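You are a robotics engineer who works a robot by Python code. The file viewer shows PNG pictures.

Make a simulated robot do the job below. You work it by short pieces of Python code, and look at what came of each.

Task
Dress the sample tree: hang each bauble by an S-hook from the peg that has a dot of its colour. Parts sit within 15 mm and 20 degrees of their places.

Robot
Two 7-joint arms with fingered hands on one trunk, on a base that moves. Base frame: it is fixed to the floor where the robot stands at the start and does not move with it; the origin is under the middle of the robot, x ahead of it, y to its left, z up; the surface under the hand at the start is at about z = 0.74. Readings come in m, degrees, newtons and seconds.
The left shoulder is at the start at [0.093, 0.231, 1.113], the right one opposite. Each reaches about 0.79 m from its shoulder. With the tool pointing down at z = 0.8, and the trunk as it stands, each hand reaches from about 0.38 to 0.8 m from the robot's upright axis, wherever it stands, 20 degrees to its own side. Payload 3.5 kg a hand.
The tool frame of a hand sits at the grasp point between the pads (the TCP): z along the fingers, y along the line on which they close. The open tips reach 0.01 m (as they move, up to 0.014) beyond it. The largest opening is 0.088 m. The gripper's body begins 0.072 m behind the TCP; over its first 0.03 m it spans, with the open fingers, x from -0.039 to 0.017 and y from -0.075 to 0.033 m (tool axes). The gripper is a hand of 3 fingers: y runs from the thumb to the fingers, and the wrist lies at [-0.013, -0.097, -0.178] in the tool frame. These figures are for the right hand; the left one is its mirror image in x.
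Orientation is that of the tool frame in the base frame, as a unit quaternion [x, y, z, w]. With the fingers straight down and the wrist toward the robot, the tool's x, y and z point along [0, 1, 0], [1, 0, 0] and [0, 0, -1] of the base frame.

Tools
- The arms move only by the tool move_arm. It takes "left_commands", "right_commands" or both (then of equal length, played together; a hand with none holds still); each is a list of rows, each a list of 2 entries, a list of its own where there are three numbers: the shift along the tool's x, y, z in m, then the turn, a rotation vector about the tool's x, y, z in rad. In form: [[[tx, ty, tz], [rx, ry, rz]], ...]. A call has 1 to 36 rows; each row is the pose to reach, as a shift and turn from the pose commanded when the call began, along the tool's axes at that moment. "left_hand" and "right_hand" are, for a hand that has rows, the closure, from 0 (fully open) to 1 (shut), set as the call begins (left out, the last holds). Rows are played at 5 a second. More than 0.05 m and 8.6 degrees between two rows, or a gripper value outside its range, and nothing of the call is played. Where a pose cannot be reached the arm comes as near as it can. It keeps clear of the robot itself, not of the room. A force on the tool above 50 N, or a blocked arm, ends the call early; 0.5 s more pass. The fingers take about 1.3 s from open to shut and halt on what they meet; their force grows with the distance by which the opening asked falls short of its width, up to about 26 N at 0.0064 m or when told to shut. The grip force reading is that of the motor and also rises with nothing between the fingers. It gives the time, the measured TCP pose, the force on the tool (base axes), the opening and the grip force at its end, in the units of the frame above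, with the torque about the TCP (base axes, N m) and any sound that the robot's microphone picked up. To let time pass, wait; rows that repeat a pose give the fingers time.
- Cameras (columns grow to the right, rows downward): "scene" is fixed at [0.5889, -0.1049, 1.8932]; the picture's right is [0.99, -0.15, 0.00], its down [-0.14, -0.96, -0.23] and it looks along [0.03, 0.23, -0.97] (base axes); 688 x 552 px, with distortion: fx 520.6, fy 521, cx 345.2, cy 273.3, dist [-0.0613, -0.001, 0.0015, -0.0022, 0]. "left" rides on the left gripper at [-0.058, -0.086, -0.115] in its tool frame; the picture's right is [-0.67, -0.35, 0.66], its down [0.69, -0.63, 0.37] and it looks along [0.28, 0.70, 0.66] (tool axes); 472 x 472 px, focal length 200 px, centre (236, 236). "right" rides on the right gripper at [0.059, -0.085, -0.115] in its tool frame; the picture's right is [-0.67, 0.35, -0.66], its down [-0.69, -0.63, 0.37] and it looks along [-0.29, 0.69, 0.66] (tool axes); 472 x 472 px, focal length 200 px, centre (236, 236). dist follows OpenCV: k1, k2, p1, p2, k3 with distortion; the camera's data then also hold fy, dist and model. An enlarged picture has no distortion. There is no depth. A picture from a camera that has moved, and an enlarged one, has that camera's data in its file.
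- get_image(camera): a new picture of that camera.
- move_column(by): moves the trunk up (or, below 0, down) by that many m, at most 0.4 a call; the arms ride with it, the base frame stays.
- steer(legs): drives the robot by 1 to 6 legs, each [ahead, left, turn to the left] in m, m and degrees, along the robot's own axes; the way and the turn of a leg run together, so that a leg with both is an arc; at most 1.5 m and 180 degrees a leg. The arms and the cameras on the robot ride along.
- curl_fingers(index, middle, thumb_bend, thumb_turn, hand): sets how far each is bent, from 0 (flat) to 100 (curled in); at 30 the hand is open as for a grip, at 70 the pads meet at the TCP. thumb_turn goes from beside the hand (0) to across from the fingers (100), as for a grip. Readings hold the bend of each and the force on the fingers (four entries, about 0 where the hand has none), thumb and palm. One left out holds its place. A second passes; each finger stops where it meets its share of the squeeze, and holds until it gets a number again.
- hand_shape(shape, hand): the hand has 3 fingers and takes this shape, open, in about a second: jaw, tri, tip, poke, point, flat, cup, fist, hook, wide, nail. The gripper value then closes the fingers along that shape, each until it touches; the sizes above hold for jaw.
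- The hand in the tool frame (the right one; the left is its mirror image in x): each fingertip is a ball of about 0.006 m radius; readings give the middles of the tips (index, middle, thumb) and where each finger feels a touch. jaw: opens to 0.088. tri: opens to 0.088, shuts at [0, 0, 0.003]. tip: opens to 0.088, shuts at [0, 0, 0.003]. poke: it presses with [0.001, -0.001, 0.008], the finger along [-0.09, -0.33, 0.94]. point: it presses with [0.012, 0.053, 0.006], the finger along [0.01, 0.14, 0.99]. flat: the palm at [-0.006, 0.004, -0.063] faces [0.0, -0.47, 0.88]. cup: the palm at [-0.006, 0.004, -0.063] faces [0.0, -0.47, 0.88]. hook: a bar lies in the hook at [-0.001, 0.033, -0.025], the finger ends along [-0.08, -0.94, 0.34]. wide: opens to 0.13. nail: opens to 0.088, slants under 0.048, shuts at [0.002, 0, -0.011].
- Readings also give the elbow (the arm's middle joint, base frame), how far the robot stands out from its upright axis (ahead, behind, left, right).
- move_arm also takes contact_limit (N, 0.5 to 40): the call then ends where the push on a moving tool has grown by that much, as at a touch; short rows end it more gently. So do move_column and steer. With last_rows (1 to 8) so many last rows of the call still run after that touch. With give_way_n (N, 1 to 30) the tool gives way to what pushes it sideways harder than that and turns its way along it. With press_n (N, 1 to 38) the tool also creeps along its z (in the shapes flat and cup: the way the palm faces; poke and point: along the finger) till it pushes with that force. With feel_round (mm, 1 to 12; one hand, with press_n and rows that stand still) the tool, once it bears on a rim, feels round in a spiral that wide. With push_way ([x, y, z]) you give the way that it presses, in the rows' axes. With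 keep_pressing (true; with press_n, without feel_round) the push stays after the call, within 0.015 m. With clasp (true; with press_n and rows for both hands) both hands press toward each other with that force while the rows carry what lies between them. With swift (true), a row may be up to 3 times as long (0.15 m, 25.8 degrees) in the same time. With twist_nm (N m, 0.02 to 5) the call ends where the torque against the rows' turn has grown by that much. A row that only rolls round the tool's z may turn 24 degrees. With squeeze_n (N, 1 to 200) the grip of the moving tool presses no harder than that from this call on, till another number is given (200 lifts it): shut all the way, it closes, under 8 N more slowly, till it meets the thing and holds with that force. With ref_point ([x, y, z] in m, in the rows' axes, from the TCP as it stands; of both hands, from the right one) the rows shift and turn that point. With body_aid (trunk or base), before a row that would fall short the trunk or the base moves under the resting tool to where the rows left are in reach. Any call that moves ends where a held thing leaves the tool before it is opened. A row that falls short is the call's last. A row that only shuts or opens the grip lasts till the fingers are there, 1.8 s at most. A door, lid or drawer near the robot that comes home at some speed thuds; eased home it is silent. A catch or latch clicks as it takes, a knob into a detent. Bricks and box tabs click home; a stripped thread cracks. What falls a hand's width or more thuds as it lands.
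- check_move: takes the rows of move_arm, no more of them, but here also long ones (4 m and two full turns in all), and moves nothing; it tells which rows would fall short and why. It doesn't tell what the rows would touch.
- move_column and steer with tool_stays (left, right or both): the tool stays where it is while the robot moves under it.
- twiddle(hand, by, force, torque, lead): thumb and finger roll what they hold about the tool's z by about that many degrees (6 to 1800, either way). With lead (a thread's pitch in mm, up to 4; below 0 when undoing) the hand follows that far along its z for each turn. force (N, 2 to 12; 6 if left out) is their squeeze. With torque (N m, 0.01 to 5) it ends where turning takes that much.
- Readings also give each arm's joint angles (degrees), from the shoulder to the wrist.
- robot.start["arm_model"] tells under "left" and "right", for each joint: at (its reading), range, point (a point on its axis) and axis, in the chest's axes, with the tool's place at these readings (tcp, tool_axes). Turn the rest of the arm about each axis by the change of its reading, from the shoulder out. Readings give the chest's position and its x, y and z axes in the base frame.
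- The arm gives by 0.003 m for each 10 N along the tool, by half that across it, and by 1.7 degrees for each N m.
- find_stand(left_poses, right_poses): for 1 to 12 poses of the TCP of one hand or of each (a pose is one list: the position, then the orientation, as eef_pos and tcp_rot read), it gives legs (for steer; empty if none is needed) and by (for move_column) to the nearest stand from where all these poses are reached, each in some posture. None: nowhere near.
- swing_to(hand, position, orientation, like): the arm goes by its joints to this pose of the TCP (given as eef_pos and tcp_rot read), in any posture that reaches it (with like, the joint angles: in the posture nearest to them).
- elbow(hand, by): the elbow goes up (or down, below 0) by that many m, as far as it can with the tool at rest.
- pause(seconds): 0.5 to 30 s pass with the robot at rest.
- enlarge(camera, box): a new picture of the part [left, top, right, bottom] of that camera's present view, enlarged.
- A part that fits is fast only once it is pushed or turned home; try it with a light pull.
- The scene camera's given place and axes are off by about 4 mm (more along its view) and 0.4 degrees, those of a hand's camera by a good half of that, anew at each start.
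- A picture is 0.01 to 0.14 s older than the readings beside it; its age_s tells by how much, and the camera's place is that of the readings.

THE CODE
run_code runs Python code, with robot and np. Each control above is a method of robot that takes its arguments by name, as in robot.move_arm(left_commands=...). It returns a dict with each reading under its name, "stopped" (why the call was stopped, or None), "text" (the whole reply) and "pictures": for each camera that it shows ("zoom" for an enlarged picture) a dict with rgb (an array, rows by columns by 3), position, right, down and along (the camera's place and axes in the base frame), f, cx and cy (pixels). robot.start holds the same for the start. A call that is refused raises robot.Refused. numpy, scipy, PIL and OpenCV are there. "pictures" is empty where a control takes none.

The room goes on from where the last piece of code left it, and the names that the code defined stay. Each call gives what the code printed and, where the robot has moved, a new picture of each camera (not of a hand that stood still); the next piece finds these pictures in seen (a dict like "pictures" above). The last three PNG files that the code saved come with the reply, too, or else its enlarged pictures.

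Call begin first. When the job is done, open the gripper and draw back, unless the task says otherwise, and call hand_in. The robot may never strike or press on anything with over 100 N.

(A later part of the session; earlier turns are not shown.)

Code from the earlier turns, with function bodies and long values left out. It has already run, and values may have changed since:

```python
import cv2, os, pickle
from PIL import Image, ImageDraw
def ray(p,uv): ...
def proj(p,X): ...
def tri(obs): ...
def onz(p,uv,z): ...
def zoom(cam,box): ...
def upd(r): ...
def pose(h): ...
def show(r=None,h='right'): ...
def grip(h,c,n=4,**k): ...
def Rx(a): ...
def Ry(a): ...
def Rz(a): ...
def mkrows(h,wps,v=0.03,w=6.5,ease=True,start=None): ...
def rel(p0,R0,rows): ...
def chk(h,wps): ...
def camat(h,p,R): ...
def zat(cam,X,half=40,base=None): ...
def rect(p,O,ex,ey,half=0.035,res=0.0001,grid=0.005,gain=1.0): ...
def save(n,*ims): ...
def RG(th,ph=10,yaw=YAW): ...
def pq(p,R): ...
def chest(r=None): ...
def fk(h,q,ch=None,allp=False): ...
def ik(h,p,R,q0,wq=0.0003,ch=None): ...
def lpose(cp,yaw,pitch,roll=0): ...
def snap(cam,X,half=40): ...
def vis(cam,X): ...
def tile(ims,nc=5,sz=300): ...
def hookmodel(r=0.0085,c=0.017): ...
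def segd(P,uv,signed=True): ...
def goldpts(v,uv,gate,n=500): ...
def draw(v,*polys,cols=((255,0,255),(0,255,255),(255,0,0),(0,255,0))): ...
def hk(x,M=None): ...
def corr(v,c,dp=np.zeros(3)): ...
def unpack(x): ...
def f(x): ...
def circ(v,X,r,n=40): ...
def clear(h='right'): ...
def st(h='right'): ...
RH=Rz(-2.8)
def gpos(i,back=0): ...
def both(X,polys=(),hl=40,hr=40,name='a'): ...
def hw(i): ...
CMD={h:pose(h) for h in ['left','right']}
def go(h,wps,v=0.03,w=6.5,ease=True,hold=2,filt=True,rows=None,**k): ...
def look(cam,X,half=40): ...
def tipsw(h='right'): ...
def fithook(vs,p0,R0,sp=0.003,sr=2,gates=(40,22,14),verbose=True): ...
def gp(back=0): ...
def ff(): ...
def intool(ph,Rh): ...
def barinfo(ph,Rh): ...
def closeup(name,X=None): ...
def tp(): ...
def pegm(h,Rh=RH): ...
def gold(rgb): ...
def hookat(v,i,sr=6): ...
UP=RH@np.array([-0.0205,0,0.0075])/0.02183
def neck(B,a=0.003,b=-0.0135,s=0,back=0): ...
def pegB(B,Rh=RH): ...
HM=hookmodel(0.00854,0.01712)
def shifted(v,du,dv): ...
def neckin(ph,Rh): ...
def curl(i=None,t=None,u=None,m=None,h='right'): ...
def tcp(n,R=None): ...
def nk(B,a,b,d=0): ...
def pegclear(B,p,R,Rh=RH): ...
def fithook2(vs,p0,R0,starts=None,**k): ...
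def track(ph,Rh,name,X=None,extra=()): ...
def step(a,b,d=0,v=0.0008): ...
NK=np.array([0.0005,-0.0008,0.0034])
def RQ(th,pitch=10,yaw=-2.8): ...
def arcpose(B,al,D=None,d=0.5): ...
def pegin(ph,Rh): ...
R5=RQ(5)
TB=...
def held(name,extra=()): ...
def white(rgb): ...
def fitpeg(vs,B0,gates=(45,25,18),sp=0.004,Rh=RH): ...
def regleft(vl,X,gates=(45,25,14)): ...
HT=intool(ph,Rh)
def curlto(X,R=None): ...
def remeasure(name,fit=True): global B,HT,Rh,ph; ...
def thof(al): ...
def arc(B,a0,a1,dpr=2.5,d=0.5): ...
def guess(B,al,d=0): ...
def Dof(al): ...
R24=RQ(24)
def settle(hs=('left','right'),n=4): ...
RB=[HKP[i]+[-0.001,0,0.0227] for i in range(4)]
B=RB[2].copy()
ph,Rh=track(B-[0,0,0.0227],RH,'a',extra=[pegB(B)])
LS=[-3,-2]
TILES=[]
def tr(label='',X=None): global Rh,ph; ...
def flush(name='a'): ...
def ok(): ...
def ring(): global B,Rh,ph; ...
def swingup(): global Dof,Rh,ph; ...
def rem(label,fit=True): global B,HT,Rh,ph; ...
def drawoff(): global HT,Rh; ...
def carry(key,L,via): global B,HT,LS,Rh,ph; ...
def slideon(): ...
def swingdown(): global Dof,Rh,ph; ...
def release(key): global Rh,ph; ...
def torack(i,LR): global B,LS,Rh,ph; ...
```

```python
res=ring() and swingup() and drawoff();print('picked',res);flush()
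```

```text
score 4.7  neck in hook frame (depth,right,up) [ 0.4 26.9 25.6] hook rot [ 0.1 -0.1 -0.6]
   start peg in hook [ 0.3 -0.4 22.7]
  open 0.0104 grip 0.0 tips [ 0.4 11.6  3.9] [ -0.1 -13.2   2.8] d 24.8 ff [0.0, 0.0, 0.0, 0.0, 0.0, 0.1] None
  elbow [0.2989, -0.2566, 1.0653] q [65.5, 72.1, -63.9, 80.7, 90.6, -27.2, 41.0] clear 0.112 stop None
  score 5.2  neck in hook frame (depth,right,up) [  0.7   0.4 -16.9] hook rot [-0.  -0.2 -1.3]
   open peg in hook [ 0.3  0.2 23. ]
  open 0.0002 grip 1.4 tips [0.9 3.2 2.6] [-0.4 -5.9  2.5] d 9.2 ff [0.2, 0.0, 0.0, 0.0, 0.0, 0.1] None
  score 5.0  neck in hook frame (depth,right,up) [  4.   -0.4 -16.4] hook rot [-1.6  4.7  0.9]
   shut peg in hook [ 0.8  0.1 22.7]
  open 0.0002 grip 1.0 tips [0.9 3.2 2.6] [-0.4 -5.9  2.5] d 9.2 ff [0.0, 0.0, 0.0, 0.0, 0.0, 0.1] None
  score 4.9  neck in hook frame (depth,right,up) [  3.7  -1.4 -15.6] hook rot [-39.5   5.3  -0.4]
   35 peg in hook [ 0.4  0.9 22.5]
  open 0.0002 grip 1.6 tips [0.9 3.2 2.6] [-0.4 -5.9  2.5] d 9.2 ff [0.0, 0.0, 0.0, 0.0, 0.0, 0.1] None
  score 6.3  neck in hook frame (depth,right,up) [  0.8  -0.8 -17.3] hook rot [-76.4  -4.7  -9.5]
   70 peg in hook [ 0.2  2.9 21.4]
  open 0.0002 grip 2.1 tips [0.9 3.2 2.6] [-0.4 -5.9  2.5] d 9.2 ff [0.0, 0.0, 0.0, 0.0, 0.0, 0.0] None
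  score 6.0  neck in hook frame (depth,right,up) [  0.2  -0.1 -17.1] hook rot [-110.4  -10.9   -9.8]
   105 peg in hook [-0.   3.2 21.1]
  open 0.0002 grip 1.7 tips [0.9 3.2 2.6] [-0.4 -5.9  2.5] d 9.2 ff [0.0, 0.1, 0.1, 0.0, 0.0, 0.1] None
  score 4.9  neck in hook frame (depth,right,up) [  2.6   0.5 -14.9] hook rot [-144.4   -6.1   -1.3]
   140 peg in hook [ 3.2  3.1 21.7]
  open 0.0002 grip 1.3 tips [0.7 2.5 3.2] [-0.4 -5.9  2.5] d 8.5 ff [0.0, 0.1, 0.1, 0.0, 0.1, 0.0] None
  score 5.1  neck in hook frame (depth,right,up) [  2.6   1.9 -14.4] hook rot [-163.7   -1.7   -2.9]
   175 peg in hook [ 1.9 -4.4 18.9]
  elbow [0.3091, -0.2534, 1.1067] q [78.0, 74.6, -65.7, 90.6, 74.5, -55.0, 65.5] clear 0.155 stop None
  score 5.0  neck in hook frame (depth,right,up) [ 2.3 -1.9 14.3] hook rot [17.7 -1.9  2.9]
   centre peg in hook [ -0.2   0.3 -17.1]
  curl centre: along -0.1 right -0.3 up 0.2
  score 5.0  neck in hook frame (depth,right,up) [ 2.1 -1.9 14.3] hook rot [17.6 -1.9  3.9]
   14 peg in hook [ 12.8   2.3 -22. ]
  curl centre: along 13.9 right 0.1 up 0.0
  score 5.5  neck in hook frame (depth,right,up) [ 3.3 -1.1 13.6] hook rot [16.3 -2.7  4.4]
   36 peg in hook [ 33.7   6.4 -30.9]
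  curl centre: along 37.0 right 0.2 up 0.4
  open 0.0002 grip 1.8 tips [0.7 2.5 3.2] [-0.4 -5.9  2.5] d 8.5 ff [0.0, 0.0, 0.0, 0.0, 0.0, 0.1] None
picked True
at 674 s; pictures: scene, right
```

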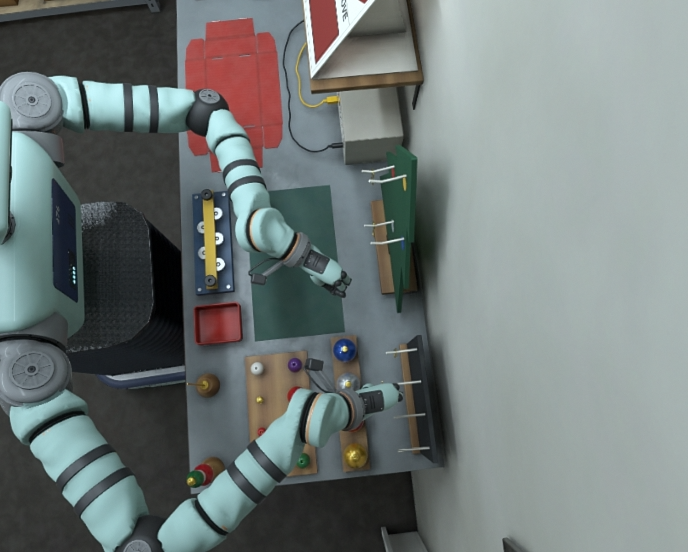

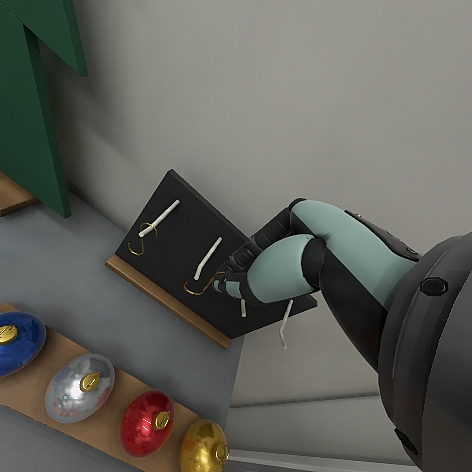

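```python
def flush(name='a'):
    for k in range(0,len(TILES),6):
        ims=TILES[k:k+6]
        if len(ims)%2: ims.append(np.zeros_like(ims[0]))
        Image.fromarray(np.vstack([np.hstack(ims[i:i+2]) for i in range(0,len(ims),2)])).save(f'{name}{k//6}.png')
    TILES.clear()
carry('yellow',lpose([0.46,0.35,1.15],-24,25),[lpose([0.43,0.25,1.05],-28,25)]);flush()
```

```text
[[257. 134.]
 [232. 108.]
 [276. 110.]
 [279. 158.]]
every row is in reach
  elbow [0.3386, 0.6681, 1.0903] q [75.5, 65.5, -34.9, 119.3, 77.6, -79.8, 68.9] clear 0.507 stop None
  elbow [0.3713, -0.1255, 1.2439] q [118.0, 53.6, -65.3, 92.3, 104.4, -104.6, 101.9] clear 0.228 stop None
  elbow [0.3902, -0.0635, 1.2438] q [120.7, 42.2, -67.0, 81.1, 101.6, -104.0, 101.9] clear 0.229 stop None
  open 0.0002 grip 1.2 tips [0.7 2.5 3.2] [-0.4 -5.9  2.5] d 8.5 ff [0.0, 0.1, 0.1, 0.1, 0.0, 0.1] None
  fit d [-0.4 -1.3 -0.3] rot [-4.   1.1  2.2] n [400] rms 2.8
LS [np.float64(-7.820250308656245), np.float64(2.7798870335672228)]
  score 5.0  neck in hook frame (depth,right,up) [ 3.3 -1.4 13.7] hook rot [12.3 -1.4  6.9]
   held peg in hook [ 58.4   7.  -32.8]
  peg d [ 1.6  0.9 -3.7] [600, 600]
[0.6955 0.2112 1.1275]
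at 697 s; pictures: scene, right, left, a0.png
```

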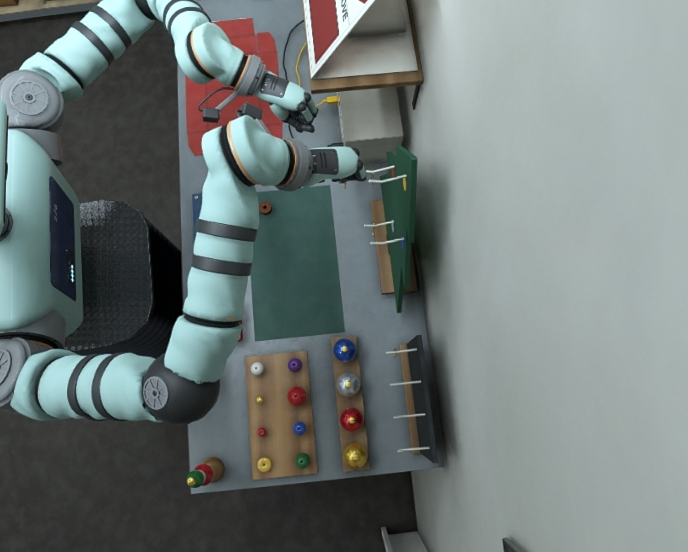

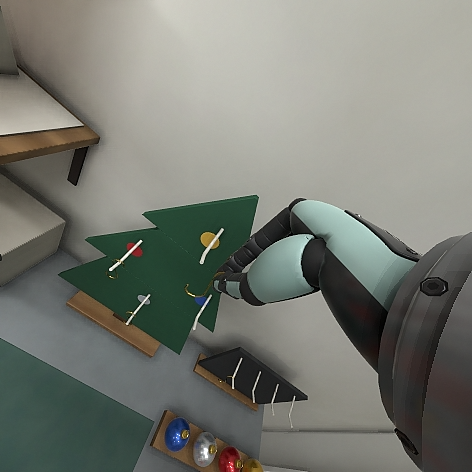

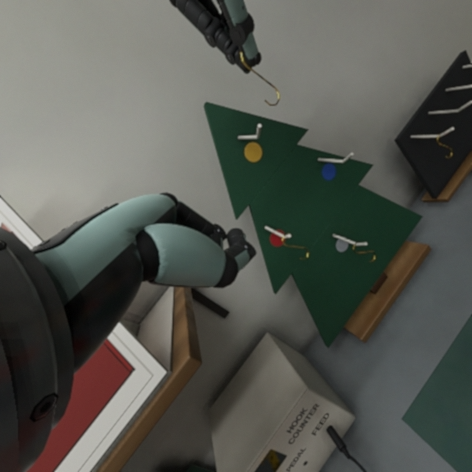

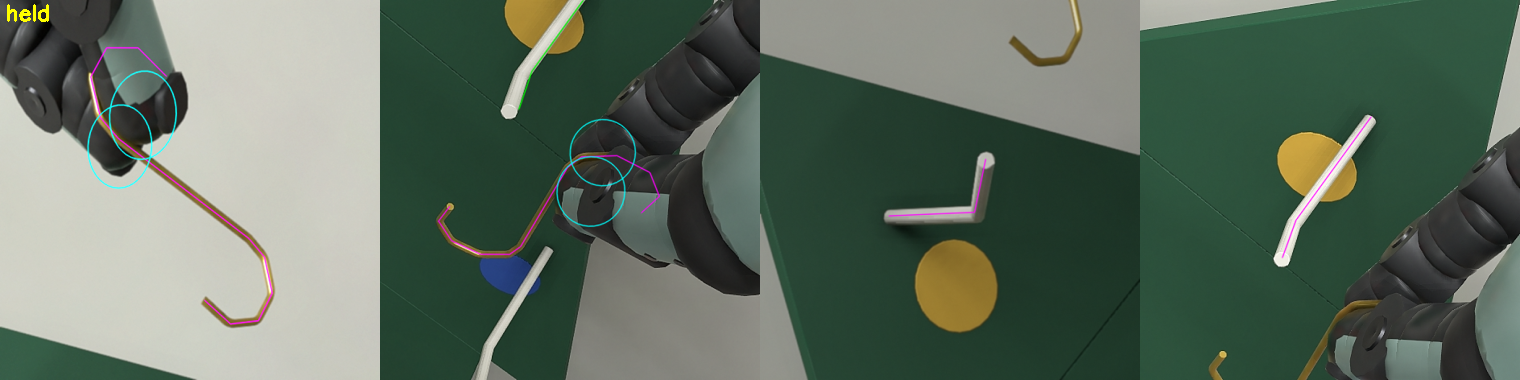

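```python
res=slideon() and swingdown();print('down',res);flush()
```

```text
score 8.6  neck in hook frame (depth,right,up) [ 4.4 -0.5 12.6] hook rot [12.3 -2.2  6.4]
   29 peg in hook [ 27.2   6.1 -28.6]
  peg d [-0.4  0.1 -0.1] [600, 600]
  curl centre: along 29.8 right -0.5 up 1.0
  score 9.2  neck in hook frame (depth,right,up) [ 4.5 -0.5 12.7] hook rot [12.2 -2.5  6.9]
   14 peg in hook [ 12.8   2.4 -22.1]
  peg d [-0.8  0.9  0.3] [600, 600]
  curl centre: along 13.0 right 1.0 up -0.1
  score 9.9  neck in hook frame (depth,right,up) [ 4.4 -1.  13.5] hook rot [11.8 -2.6  5.6]
   0 peg in hook [ -0.3  -0.6 -16.3]
  peg d [-0.4  0.3 -0.2] [600, 600]
  curl centre: along -1.0 right 0.7 up -0.3
neck [ 4.9696 -5.2364 29.3673] 169.89007844927104
  open 0.0002 grip 1.6 tips [0.7 2.5 3.2] [-0.4 -5.9  2.5] d 8.5 ff [0.0, 0.0, 0.0, 0.1, 0.0, 0.1] None
  score 8.5  neck in hook frame (depth,right,up) [  2.9  -1.8 -15.4] hook rot [-155.9  -13.3   -1.6]
   145 peg in hook [ 3.5  5.4 19.8]
  open 0.0002 grip 1.8 tips [0.7 2.5 3.2] [-0.4 -5.9  2.5] d 8.5 ff [0.0, 0.0, 0.1, 0.0, 0.0, 0.0] None
  score 7.8  neck in hook frame (depth,right,up) [  0.4  -3.1 -16.8] hook rot [-133.9  -13.7  -11.8]
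   120 peg in hook [-1.2  6.6 19.7]
  open 0.0002 grip 1.5 tips [0.7 2.5 3.2] [-0.4 -5.9  2.5] d 8.5 ff [0.0, 0.0, 0.1, 0.0, 0.0, 0.1] None
  score 8.2  neck in hook frame (depth,right,up) [ -0.7  -1.6 -17.2] hook rot [-103.4   -9.6  -12.6]
   92 peg in hook [-2.2  6.4 21.1]
  open 0.0002 grip 1.8 tips [0.7 2.5 3.2] [-0.4 -5.9  2.5] d 8.5 ff [0.0, 0.0, 0.0, 0.0, 0.0, 0.0] None
  score 5.9  neck in hook frame (depth,right,up) [  0.1  -2.8 -17.7] hook rot [-74.9  -6.  -16.7]
   62 peg in hook [-1.8  6.2 20.3]
  open 0.0002 grip 1.3 tips [0.7 2.5 3.2] [-0.4 -5.9  2.5] d 8.5 ff [0.1, 0.0, 0.0, 0.1, 0.0, 0.1] None
  score 6.3  neck in hook frame (depth,right,up) [  1.5  -2.8 -17.7] hook rot [-38.9  -3.1  -8.7]
   30 peg in hook [ 1.3  2.9 20.7]
  open 0.0002 grip 1.5 tips [0.7 2.5 3.2] [-0.4 -5.9  2.5] d 8.5 ff [0.0, 0.0, 0.0, 0.0, 0.0, 0.1] None
  score 7.0  neck in hook frame (depth,right,up) [  3.4  -1.  -16.3] hook rot [-4.5  4.7  9.1]
   0 peg in hook [-0.6  1.2 22.9]
  elbow [0.4117, -0.0993, 1.1605] q [103.5, 44.3, -62.3, 82.6, 83.4, -75.8, 96.5] clear 0.194 stop None
down True
at 727 s; pictures: scene, right, a0.png, a1.png
```

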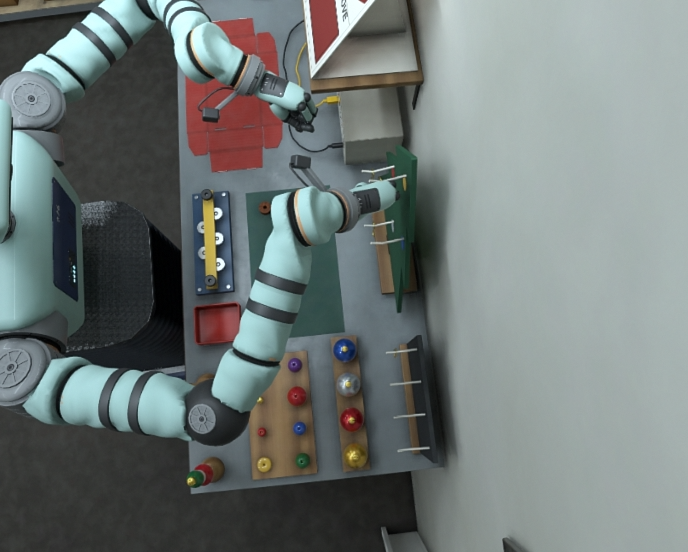

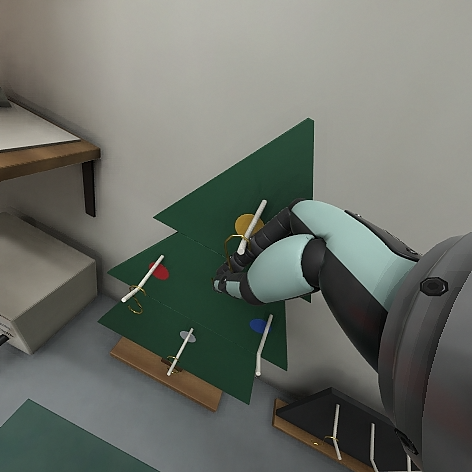

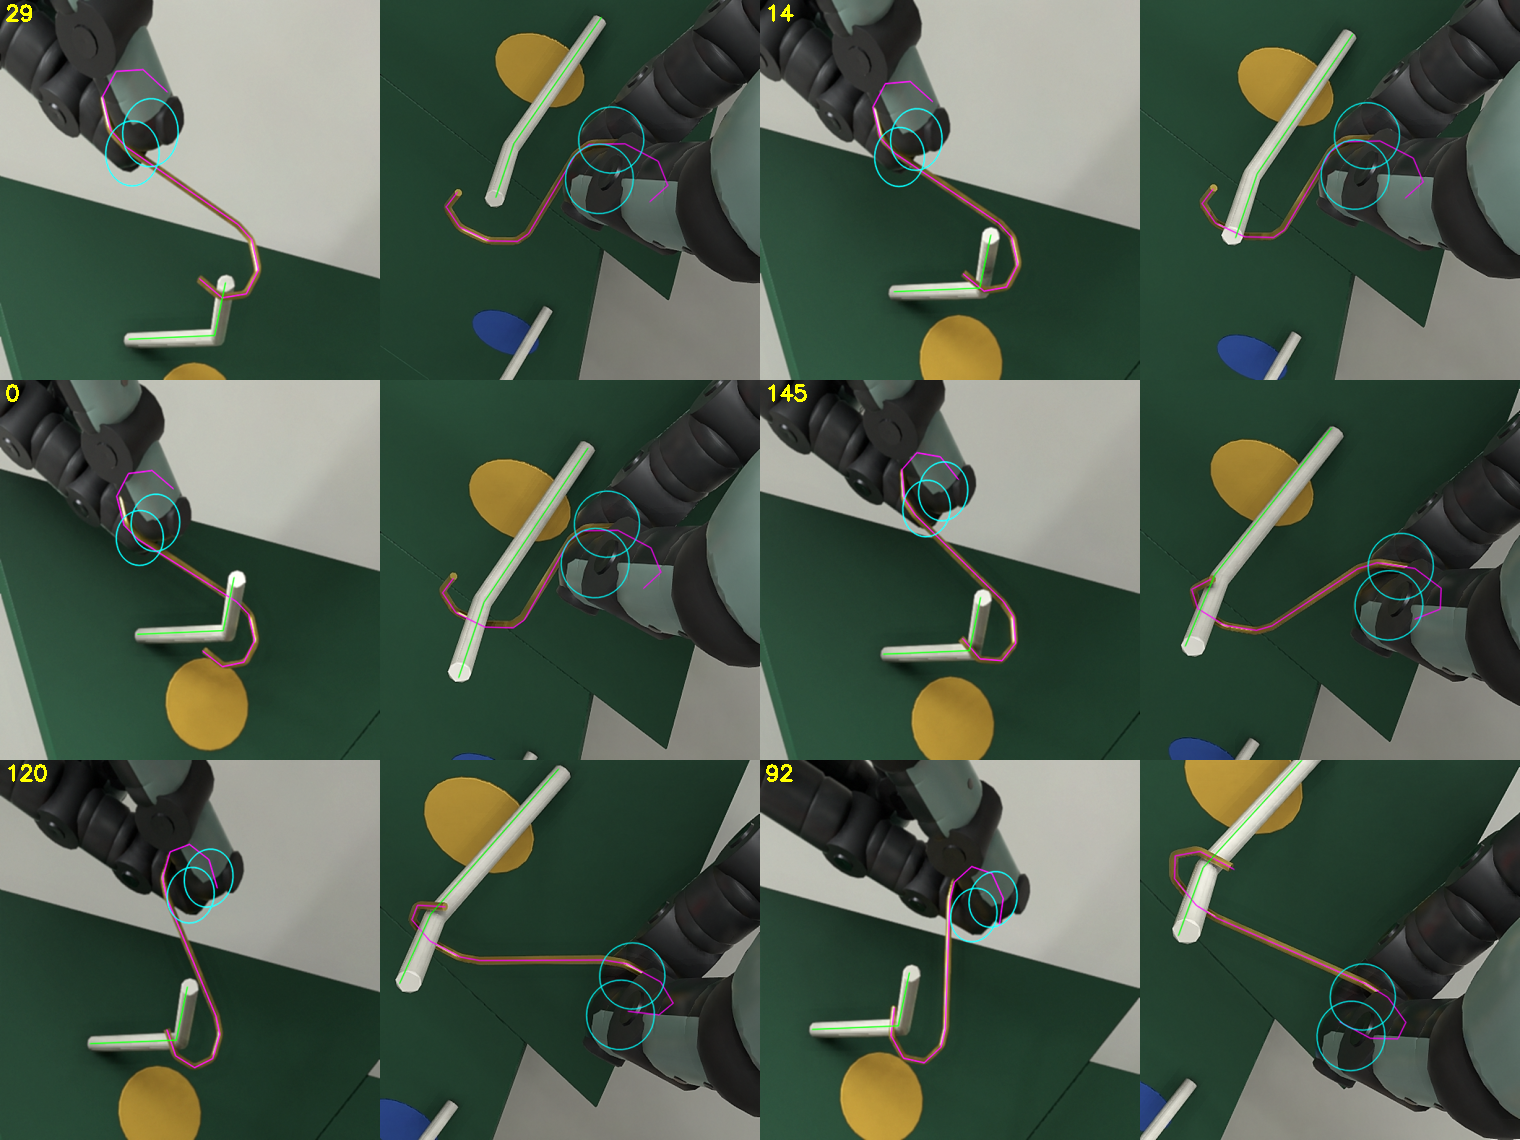

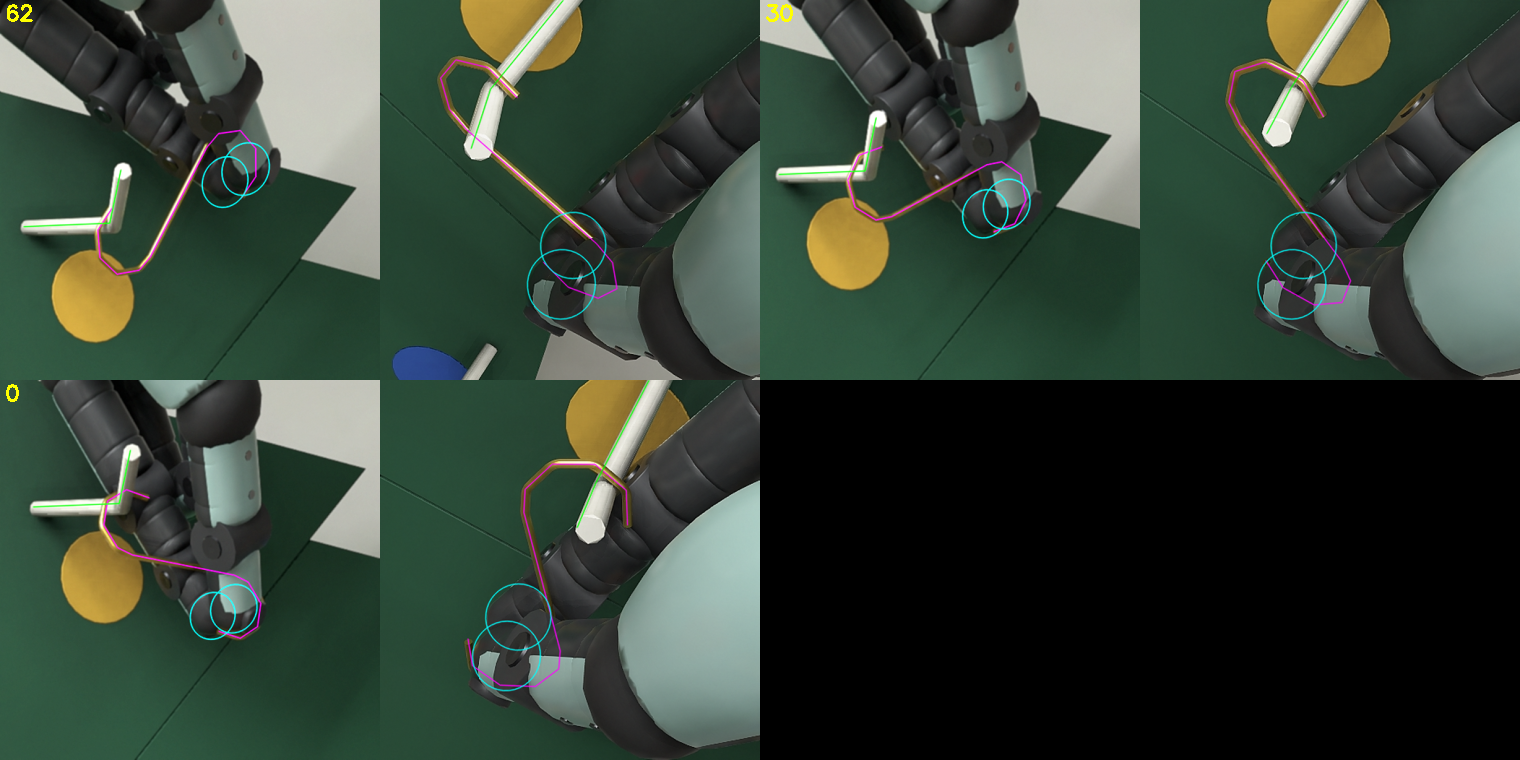

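```python
res=release('yellow')
if res:
    p,R=CMD['right'];go('right',[(p-[0.025,0,0],R)],v=0.01)
    torack(0,lpose([0.47,0.17,0.96],-30,25))
flush()
```

```text
open 0.0129 grip 0.0 tips [ 0.9 12.9  3.2] [ -0.5 -13.1   3.7] d 26.0 ff [0.0, 0.1, 0.1, 0.0, 0.0, 0.0] None
  score 6.7  neck in hook frame (depth,right,up) [  0.   -2.6 -15.6] hook rot [-2.3 -1.1 -0.7]
   open peg in hook [-1.4 -1.2 24.1]
  open 0.0129 grip 0.2 tips [ 0.9 12.9  3.2] [ -0.5 -13.1   3.7] d 26.0 ff [0.1, 0.0, 0.0, 0.0, 0.0, 0.0] None
  score 5.0  neck in hook frame (depth,right,up) [  1.2  26.7 -14.9] hook rot [-2.3 -0.4 -1. ]
   out peg in hook [-1.3 -1.  24.3]
  elbow [0.3822, -0.155, 1.1733] q [102.6, 56.3, -61.1, 104.1, 86.9, -82.3, 108.9] clear 0.203 stop None
  score 5.5  neck in hook frame (depth,right,up) [-70.5  31.6  -8.1] hook rot [-2.1 -0.5  0.3]
   away peg in hook [-0.7 -1.  24.4]
  elbow [0.2244, -0.2982, 1.1441] q [66.6, 92.8, -55.1, 108.0, 91.1, -39.4, 61.1] clear 0.191 stop None
  elbow [0.3799, 0.5186, 0.9687] q [68.3, 28.9, -56.4, 101.3, 35.7, -71.3, 75.5] clear 0.306 stop None
  elbow [0.2834, -0.2722, 1.1019] q [68.4, 78.1, -56.9, 93.6, 87.0, -40.6, 57.6] clear 0.154 stop None
  elbow [0.3039, -0.2525, 1.0721] q [66.3, 70.6, -57.9, 84.9, 84.3, -36.5, 52.6] clear 0.124 stop None
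  score 4.5  neck in hook frame (depth,right,up) [ 2.3 27.3 26. ] hook rot [ 0.3 -0.2 -1.2]
   rack peg in hook [ 1.  -0.2 22.8]
at 759 s; pictures: scene, right, left, a0.png
```

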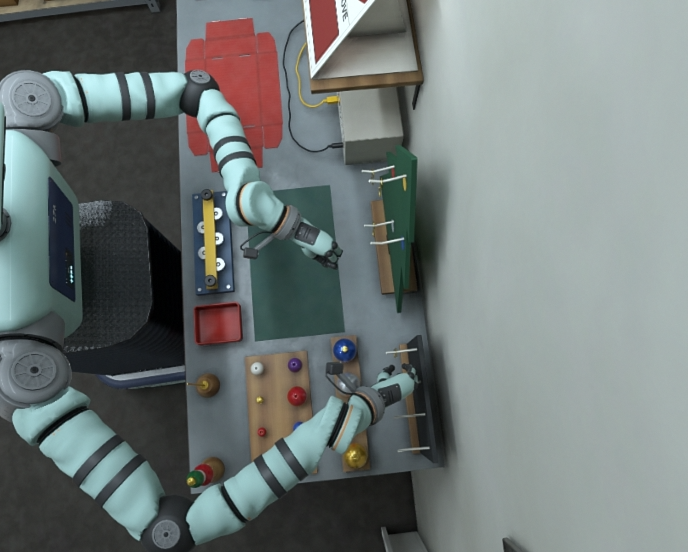

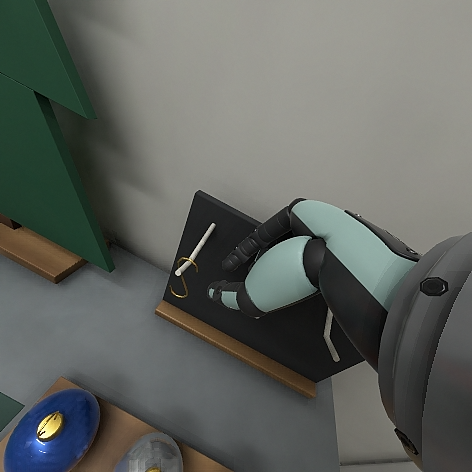

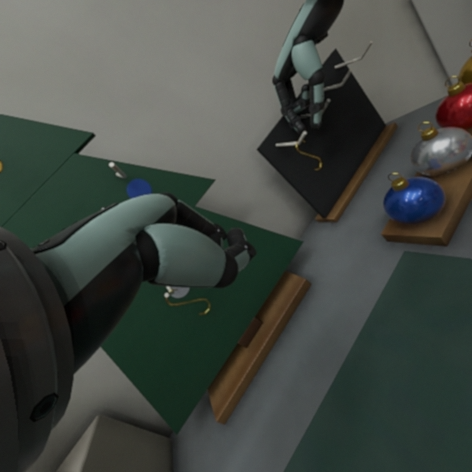

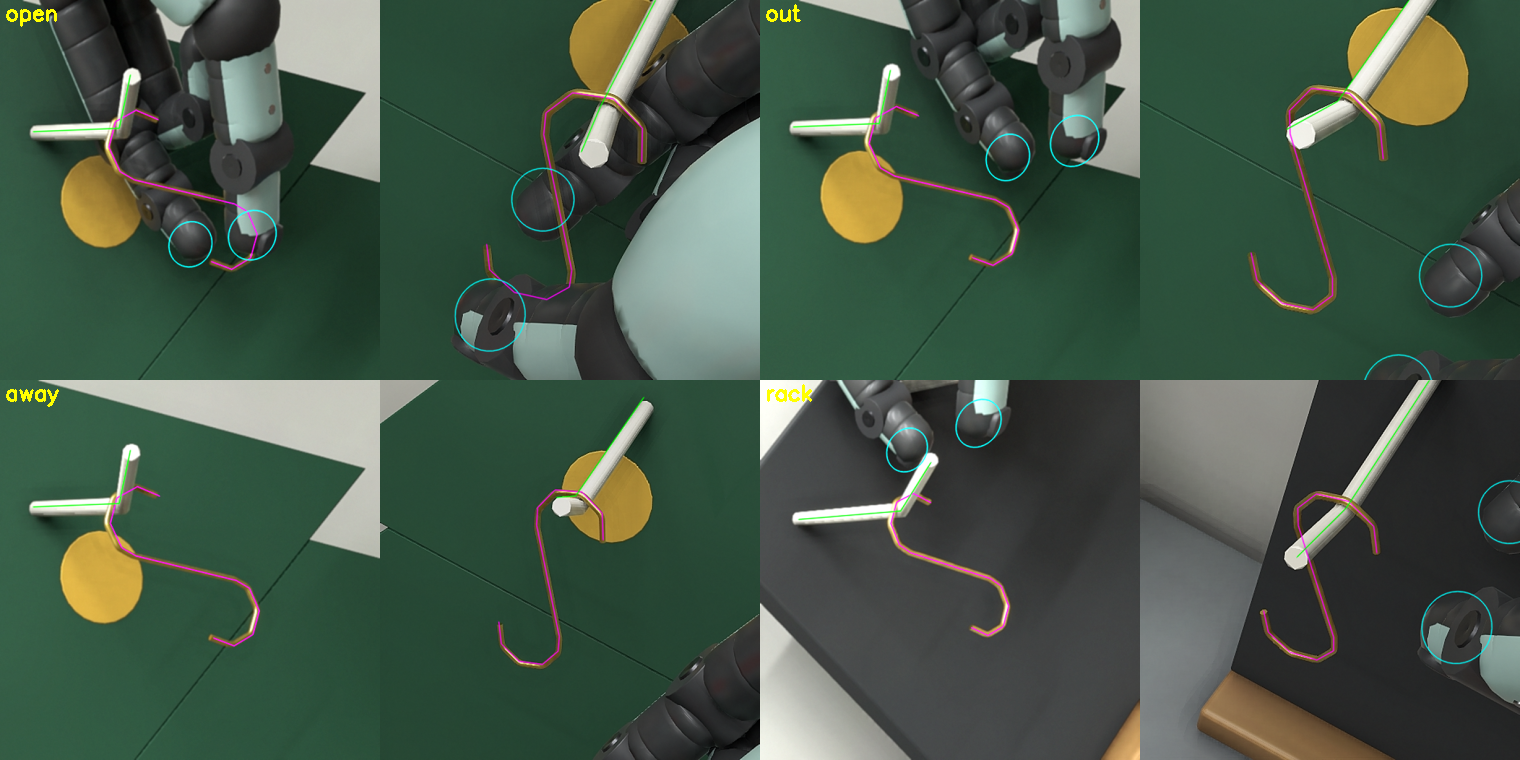

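```python
res=ring() and swingup() and drawoff();print('picked',res)
if res:
    del TILES[:-2]
    TB['blue']=TB['blue']+np.array([0.001,0.0005,-0.002])
    carry('blue',lpose([0.46,0.29,1.05],-26,25),[lpose([0.45,0.24,1.0],-28,25)])
flush()
```

```text
score 4.5  neck in hook frame (depth,right,up) [ 2.1 27.5 25.7] hook rot [-0.  -0.5 -0.3]
   start peg in hook [ 1.1  0.  22.7]
  open 0.0129 grip 0.0 tips [ 0.9 12.9  3.2] [ -0.5 -13.1   3.7] d 26.0 ff [0.1, 0.1, 0.1, 0.0, 0.1, 0.0] None
  elbow [0.3127, -0.2411, 1.0434] q [63.5, 64.9, -58.2, 83.8, 73.2, -34.4, 59.2] clear 0.097 stop None
  score 5.4  neck in hook frame (depth,right,up) [ -0.1  -0.9 -16.3] hook rot [ 0.2 -0.3 -1.4]
   open peg in hook [-1.4 -1.3 23.6]
  open 0.0 grip 1.7 tips [0.9 3.9 4.1] [ 0.2 -4.5  3.4] d 8.5 ff [0.1, 0.0, 0.1, 0.1, 0.1, 0.0] None
  score 5.4  neck in hook frame (depth,right,up) [  1.3  -1.1 -16.4] hook rot [ 0.7  2.  -0.7]
   shut peg in hook [-1.5 -1.3 23.6]
  open 0.0 grip 1.5 tips [0.9 3.9 4.1] [-0.3 -5.2  2.3] d 9.4 ff [0.0, 0.0, 0.0, 0.1, 0.0, 0.1] None
  score 5.1  neck in hook frame (depth,right,up) [  1.9  -0.1 -15.8] hook rot [-35.4   5.5   6.5]
   35 peg in hook [-0.9 -0.3 22.7]
  open 0.0 grip 1.7 tips [0.9 3.9 4.1] [-0.9 -3.9  2.3] d 8.2 ff [0.1, 0.0, 0.0, 0.0, 0.0, 0.0] None
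  score 6.5  neck in hook frame (depth,right,up) [  2.5  -2.1 -17.7] hook rot [-79.2  -1.3  -4.7]
   70 peg in hook [ 0.4  3.9 21.1]
  open 0.0 grip 1.0 tips [0.9 3.9 4.1] [-0.9 -3.9  2.3] d 8.2 ff [0.0, 0.0, 0.1, 0.0, 0.0, 0.0] None
  score 5.6  neck in hook frame (depth,right,up) [  1.8  -2.5 -16.7] hook rot [-114.2   -7.6   -7.1]
   105 peg in hook [ 0.4  3.8 21.4]
  open 0.0 grip 1.7 tips [0.9 3.9 4.1] [-0.9 -3.9  2.3] d 8.2 ff [0.1, 0.0, 0.0, 0.0, 0.0, 0.0] None
  score 5.1  neck in hook frame (depth,right,up) [  1.4   0.9 -15.3] hook rot [-144.7   -1.5    0.1]
   140 peg in hook [ 0.4  4.1 21.2]
  open 0.0 grip 1.3 tips [0.9 3.9 4.1] [-0.9 -3.9  2.3] d 8.2 ff [0.0, 0.0, 0.1, 0.2, 0.0, 0.0] None
  score 5.0  neck in hook frame (depth,right,up) [  3.4   1.3 -13.6] hook rot [-162.7   -1.2   -2.3]
   175 peg in hook [ 1.2 -5.4 19.5]
  elbow [0.3361, -0.2312, 1.0857] q [75.6, 65.9, -59.7, 91.5, 69.6, -64.8, 73.6] clear 0.141 stop None
  score 5.0  neck in hook frame (depth,right,up) [ 2.4 -1.8 14.3] hook rot [18.5 -1.7  2. ]
   centre peg in hook [ -1.   -0.4 -16.4]
  curl centre: along -1.2 right 0.1 up -0.3
  score 5.9  neck in hook frame (depth,right,up) [ 1.2 -2.4 14.7] hook rot [19.3 -0.8  2.3]
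   14 peg in hook [ 12.3   2.  -21.2]
  curl centre: along 13.1 right -0.0 up -0.2
  score 5.4  neck in hook frame (depth,right,up) [ 2.9 -1.4 13.8] hook rot [18.2 -2.4  2.5]
   36 peg in hook [ 34.    5.9 -31. ]
  curl centre: along 37.2 right -0.1 up 0.6
  open 0.0 grip 1.4 tips [0.9 3.9 4.1] [-0.9 -3.9  2.3] d 8.2 ff [0.1, 0.0, 0.1, 0.0, 0.0, 0.0] None
picked True
[[265. 146.]
 [241. 121.]
 [283. 123.]
 [286. 168.]]
every row is in reach
  elbow [0.3584, 0.6278, 1.0295] q [68.0, 52.2, -45.0, 119.5, 55.5, -77.2, 74.8] clear 0.434 stop None
  elbow [0.3622, -0.1915, 1.1654] q [96.3, 63.4, -60.0, 108.7, 88.6, -96.0, 101.3] clear 0.207 stop None
  elbow [0.3917, -0.1426, 1.1627] q [100.4, 52.6, -62.8, 101.3, 87.1, -99.0, 105.4] clear 0.202 stop None
  open 0.0 grip 1.3 tips [0.9 3.9 4.1] [-0.9 -3.9  2.3] d 8.2 ff [0.0, 0.0, 0.0, 0.1, 0.0, 0.1] None
  fit d [-0.7 -1.  -0.3] rot [-4.3  0.   0.9] n [400] rms 3.0
LS [np.float64(-10.041877645650297), np.float64(5.578579949624664)]
  score 5.0  neck in hook frame (depth,right,up) [ 3.4 -1.5 13.8] hook rot [14.3 -2.1  3.5]
   held peg in hook [ 56.2   4.7 -33.6]
  peg d [-3.   0.2  0.9] [600, 600]
[0.6884 0.1434 1.0151]
at 812 s; pictures: scene, right, left, a0.png
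```

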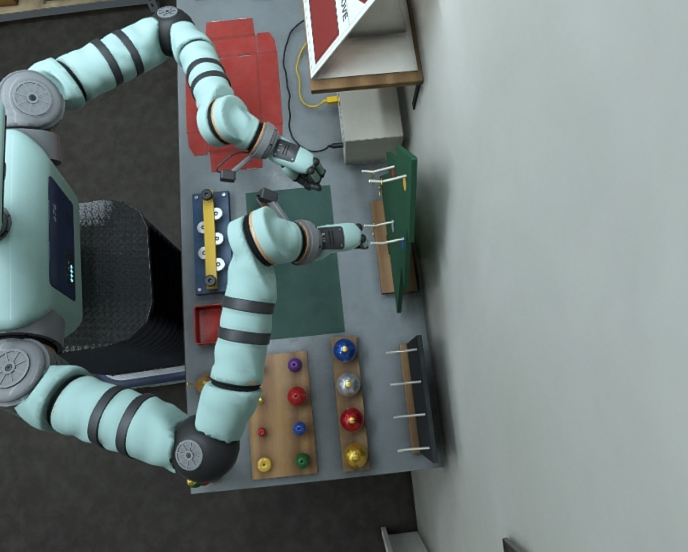

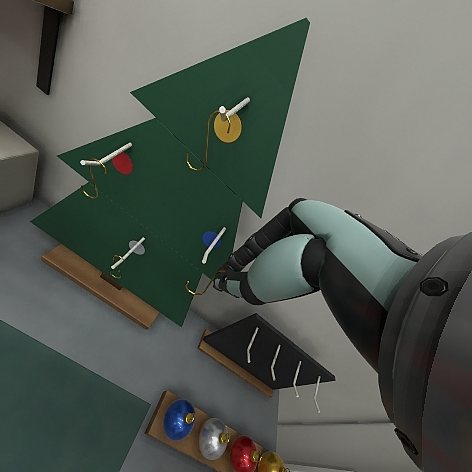

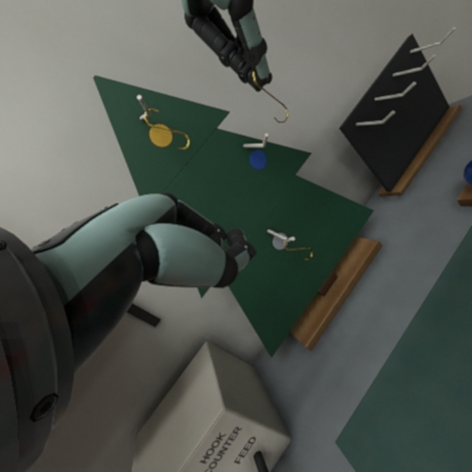

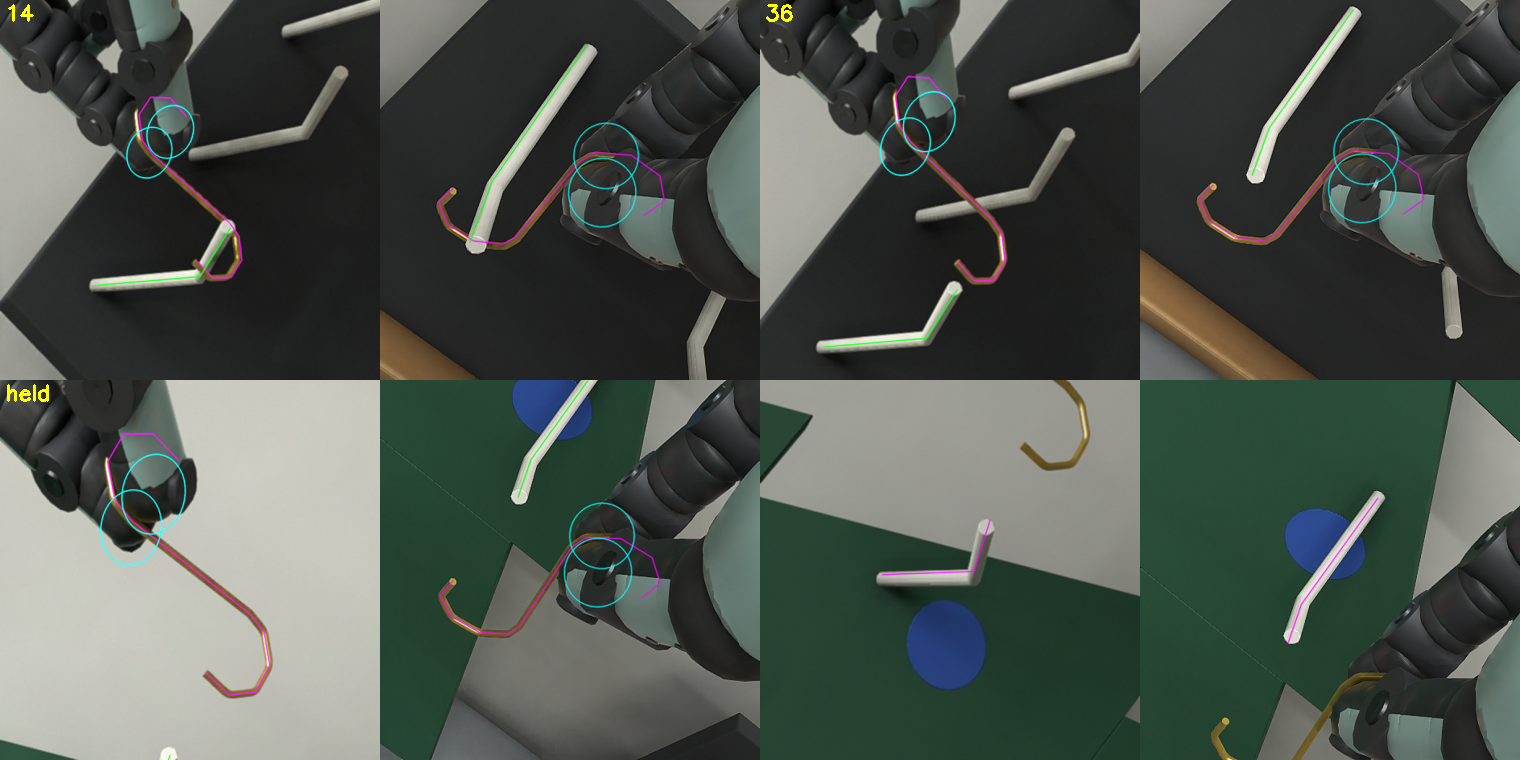

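```python
def white(rgb):
    f=cv2.GaussianBlur(rgb.astype(np.float32),(0,0),0.8);R,G,B_=f[...,0],f[...,1],f[...,2]
    m=(R>95)&(R>G*0.9)&(R>=B_*1.0)&(B_>R*0.78)
    big=cv2.morphologyEx((R>70).astype(np.uint8)&(R>G*0.85)&(B_>R*0.7),cv2.MORPH_OPEN,cv2.getStructuringElement(cv2.MORPH_ELLIPSE,(51,51)))
    return m&~(cv2.dilate(big,np.ones((7,7),np.uint8))>0)
vl=shifted(look('left',B+[0.005,0,0.005],40),*LS);vr=look('right',B+[0.005,0,0.005],45)
B=fitpeg([vl,vr],B,gates=(25,18));print(B)
res=slideon() and swingdown();print('down',res);flush()
```

```text
peg d [ 2.8 -0.3 -0.5] [600, 600]
[0.6912 0.1432 1.0147]
  score 4.8  neck in hook frame (depth,right,up) [ 4.3 -1.  13.2] hook rot [13.9 -2.7  3.3]
   29 peg in hook [ 27.2   4.3 -28.4]
  peg d [0.3 0.4 0.6] [600, 600]
  curl centre: along 29.8 right 0.3 up -0.3
  score 4.4  neck in hook frame (depth,right,up) [ 3.6 -1.4 13.8] hook rot [14.4 -2.1  3.5]
   14 peg in hook [ 12.5   1.9 -21.6]
  peg d [-1.2 -1.  -1.9] [600, 600]
  curl centre: along 13.0 right -1.2 up 1.7
  score 5.0  neck in hook frame (depth,right,up) [ 4.5 -0.8 13.2] hook rot [14.  -2.8  4.5]
   0 peg in hook [  0.5   0.2 -17.7]
  peg d [1.5 1.  2.1] [600, 600]
  curl centre: along 1.4 right 1.0 up -2.0
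neck [ 0.3636 -6.7347 27.9953] 166.4735621990467
  open 0.0 grip 1.4 tips [0.9 3.9 4.1] [-0.9 -3.9  2.3] d 8.2 ff [0.0, 0.1, 0.0, 0.0, 0.1, 0.0] None
  score 5.6  neck in hook frame (depth,right,up) [  2.8  -1.4 -15.2] hook rot [-154.2  -12.8   -1.1]
   145 peg in hook [ 1.8  5.1 20.2]
  open 0.0 grip 1.0 tips [0.4 2.9 2.7] [ 0.4 -3.4  1.5] d 6.4 ff [0.0, 0.1, 0.0, 0.0, 0.1, 0.1] None
  score 4.4  neck in hook frame (depth,right,up) [  1.3  -3.3 -16.3] hook rot [-134.1  -14.6   -7.6]
   120 peg in hook [ 0.2  5.6 20.7]
  open 0.0 grip 1.6 tips [0.4 2.9 2.7] [ 0.4 -3.4  1.5] d 6.4 ff [0.0, 0.0, 0.0, 0.0, 0.0, 0.0] None
  score 5.1  neck in hook frame (depth,right,up) [  0.   -1.7 -16.7] hook rot [-104.2   -9.1   -5.2]
   92 peg in hook [-0.3  5.6 21.5]
  open 0.0 grip 1.5 tips [0.4 2.9 2.7] [ 0.4 -3.4  1.5] d 6.4 ff [0.0, 0.0, 0.1, 0.1, 0.0, 0.1] None
  score 5.1  neck in hook frame (depth,right,up) [  1.3  -2.7 -17. ] hook rot [-76.2  -5.6  -7.4]
   62 peg in hook [ 0.2  5.8 20.5]
  open 0.0 grip 1.3 tips [0.4 2.9 2.7] [ 0.4 -3.4  1.5] d 6.4 ff [0.0, 0.1, 0.0, 0.0, 0.0, 0.0] None
  score 4.5  neck in hook frame (depth,right,up) [  2.3  -3.4 -17.8] hook rot [-44.5  -3.2  -9.2]
   30 peg in hook [ 1.1  5.4 19.1]
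  open 0.0 grip 1.7 tips [0.4 2.9 2.7] [ 0.4 -3.4  1.5] d 6.4 ff [0.0, 0.1, 0.0, 0.0, 0.0, 0.0] None
  score 4.8  neck in hook frame (depth,right,up) [  3.5  -2.7 -17.2] hook rot [-11.6  -5.9   6.1]
   0 peg in hook [ 5.2  4.4 20.5]
  elbow [0.3862, -0.1588, 1.0832] q [83.5, 50.9, -58.1, 92.2, 69.0, -66.5, 92.9] clear 0.16 stop None
down True
at 840 s; pictures: scene, right, a0.png, a1.png
```

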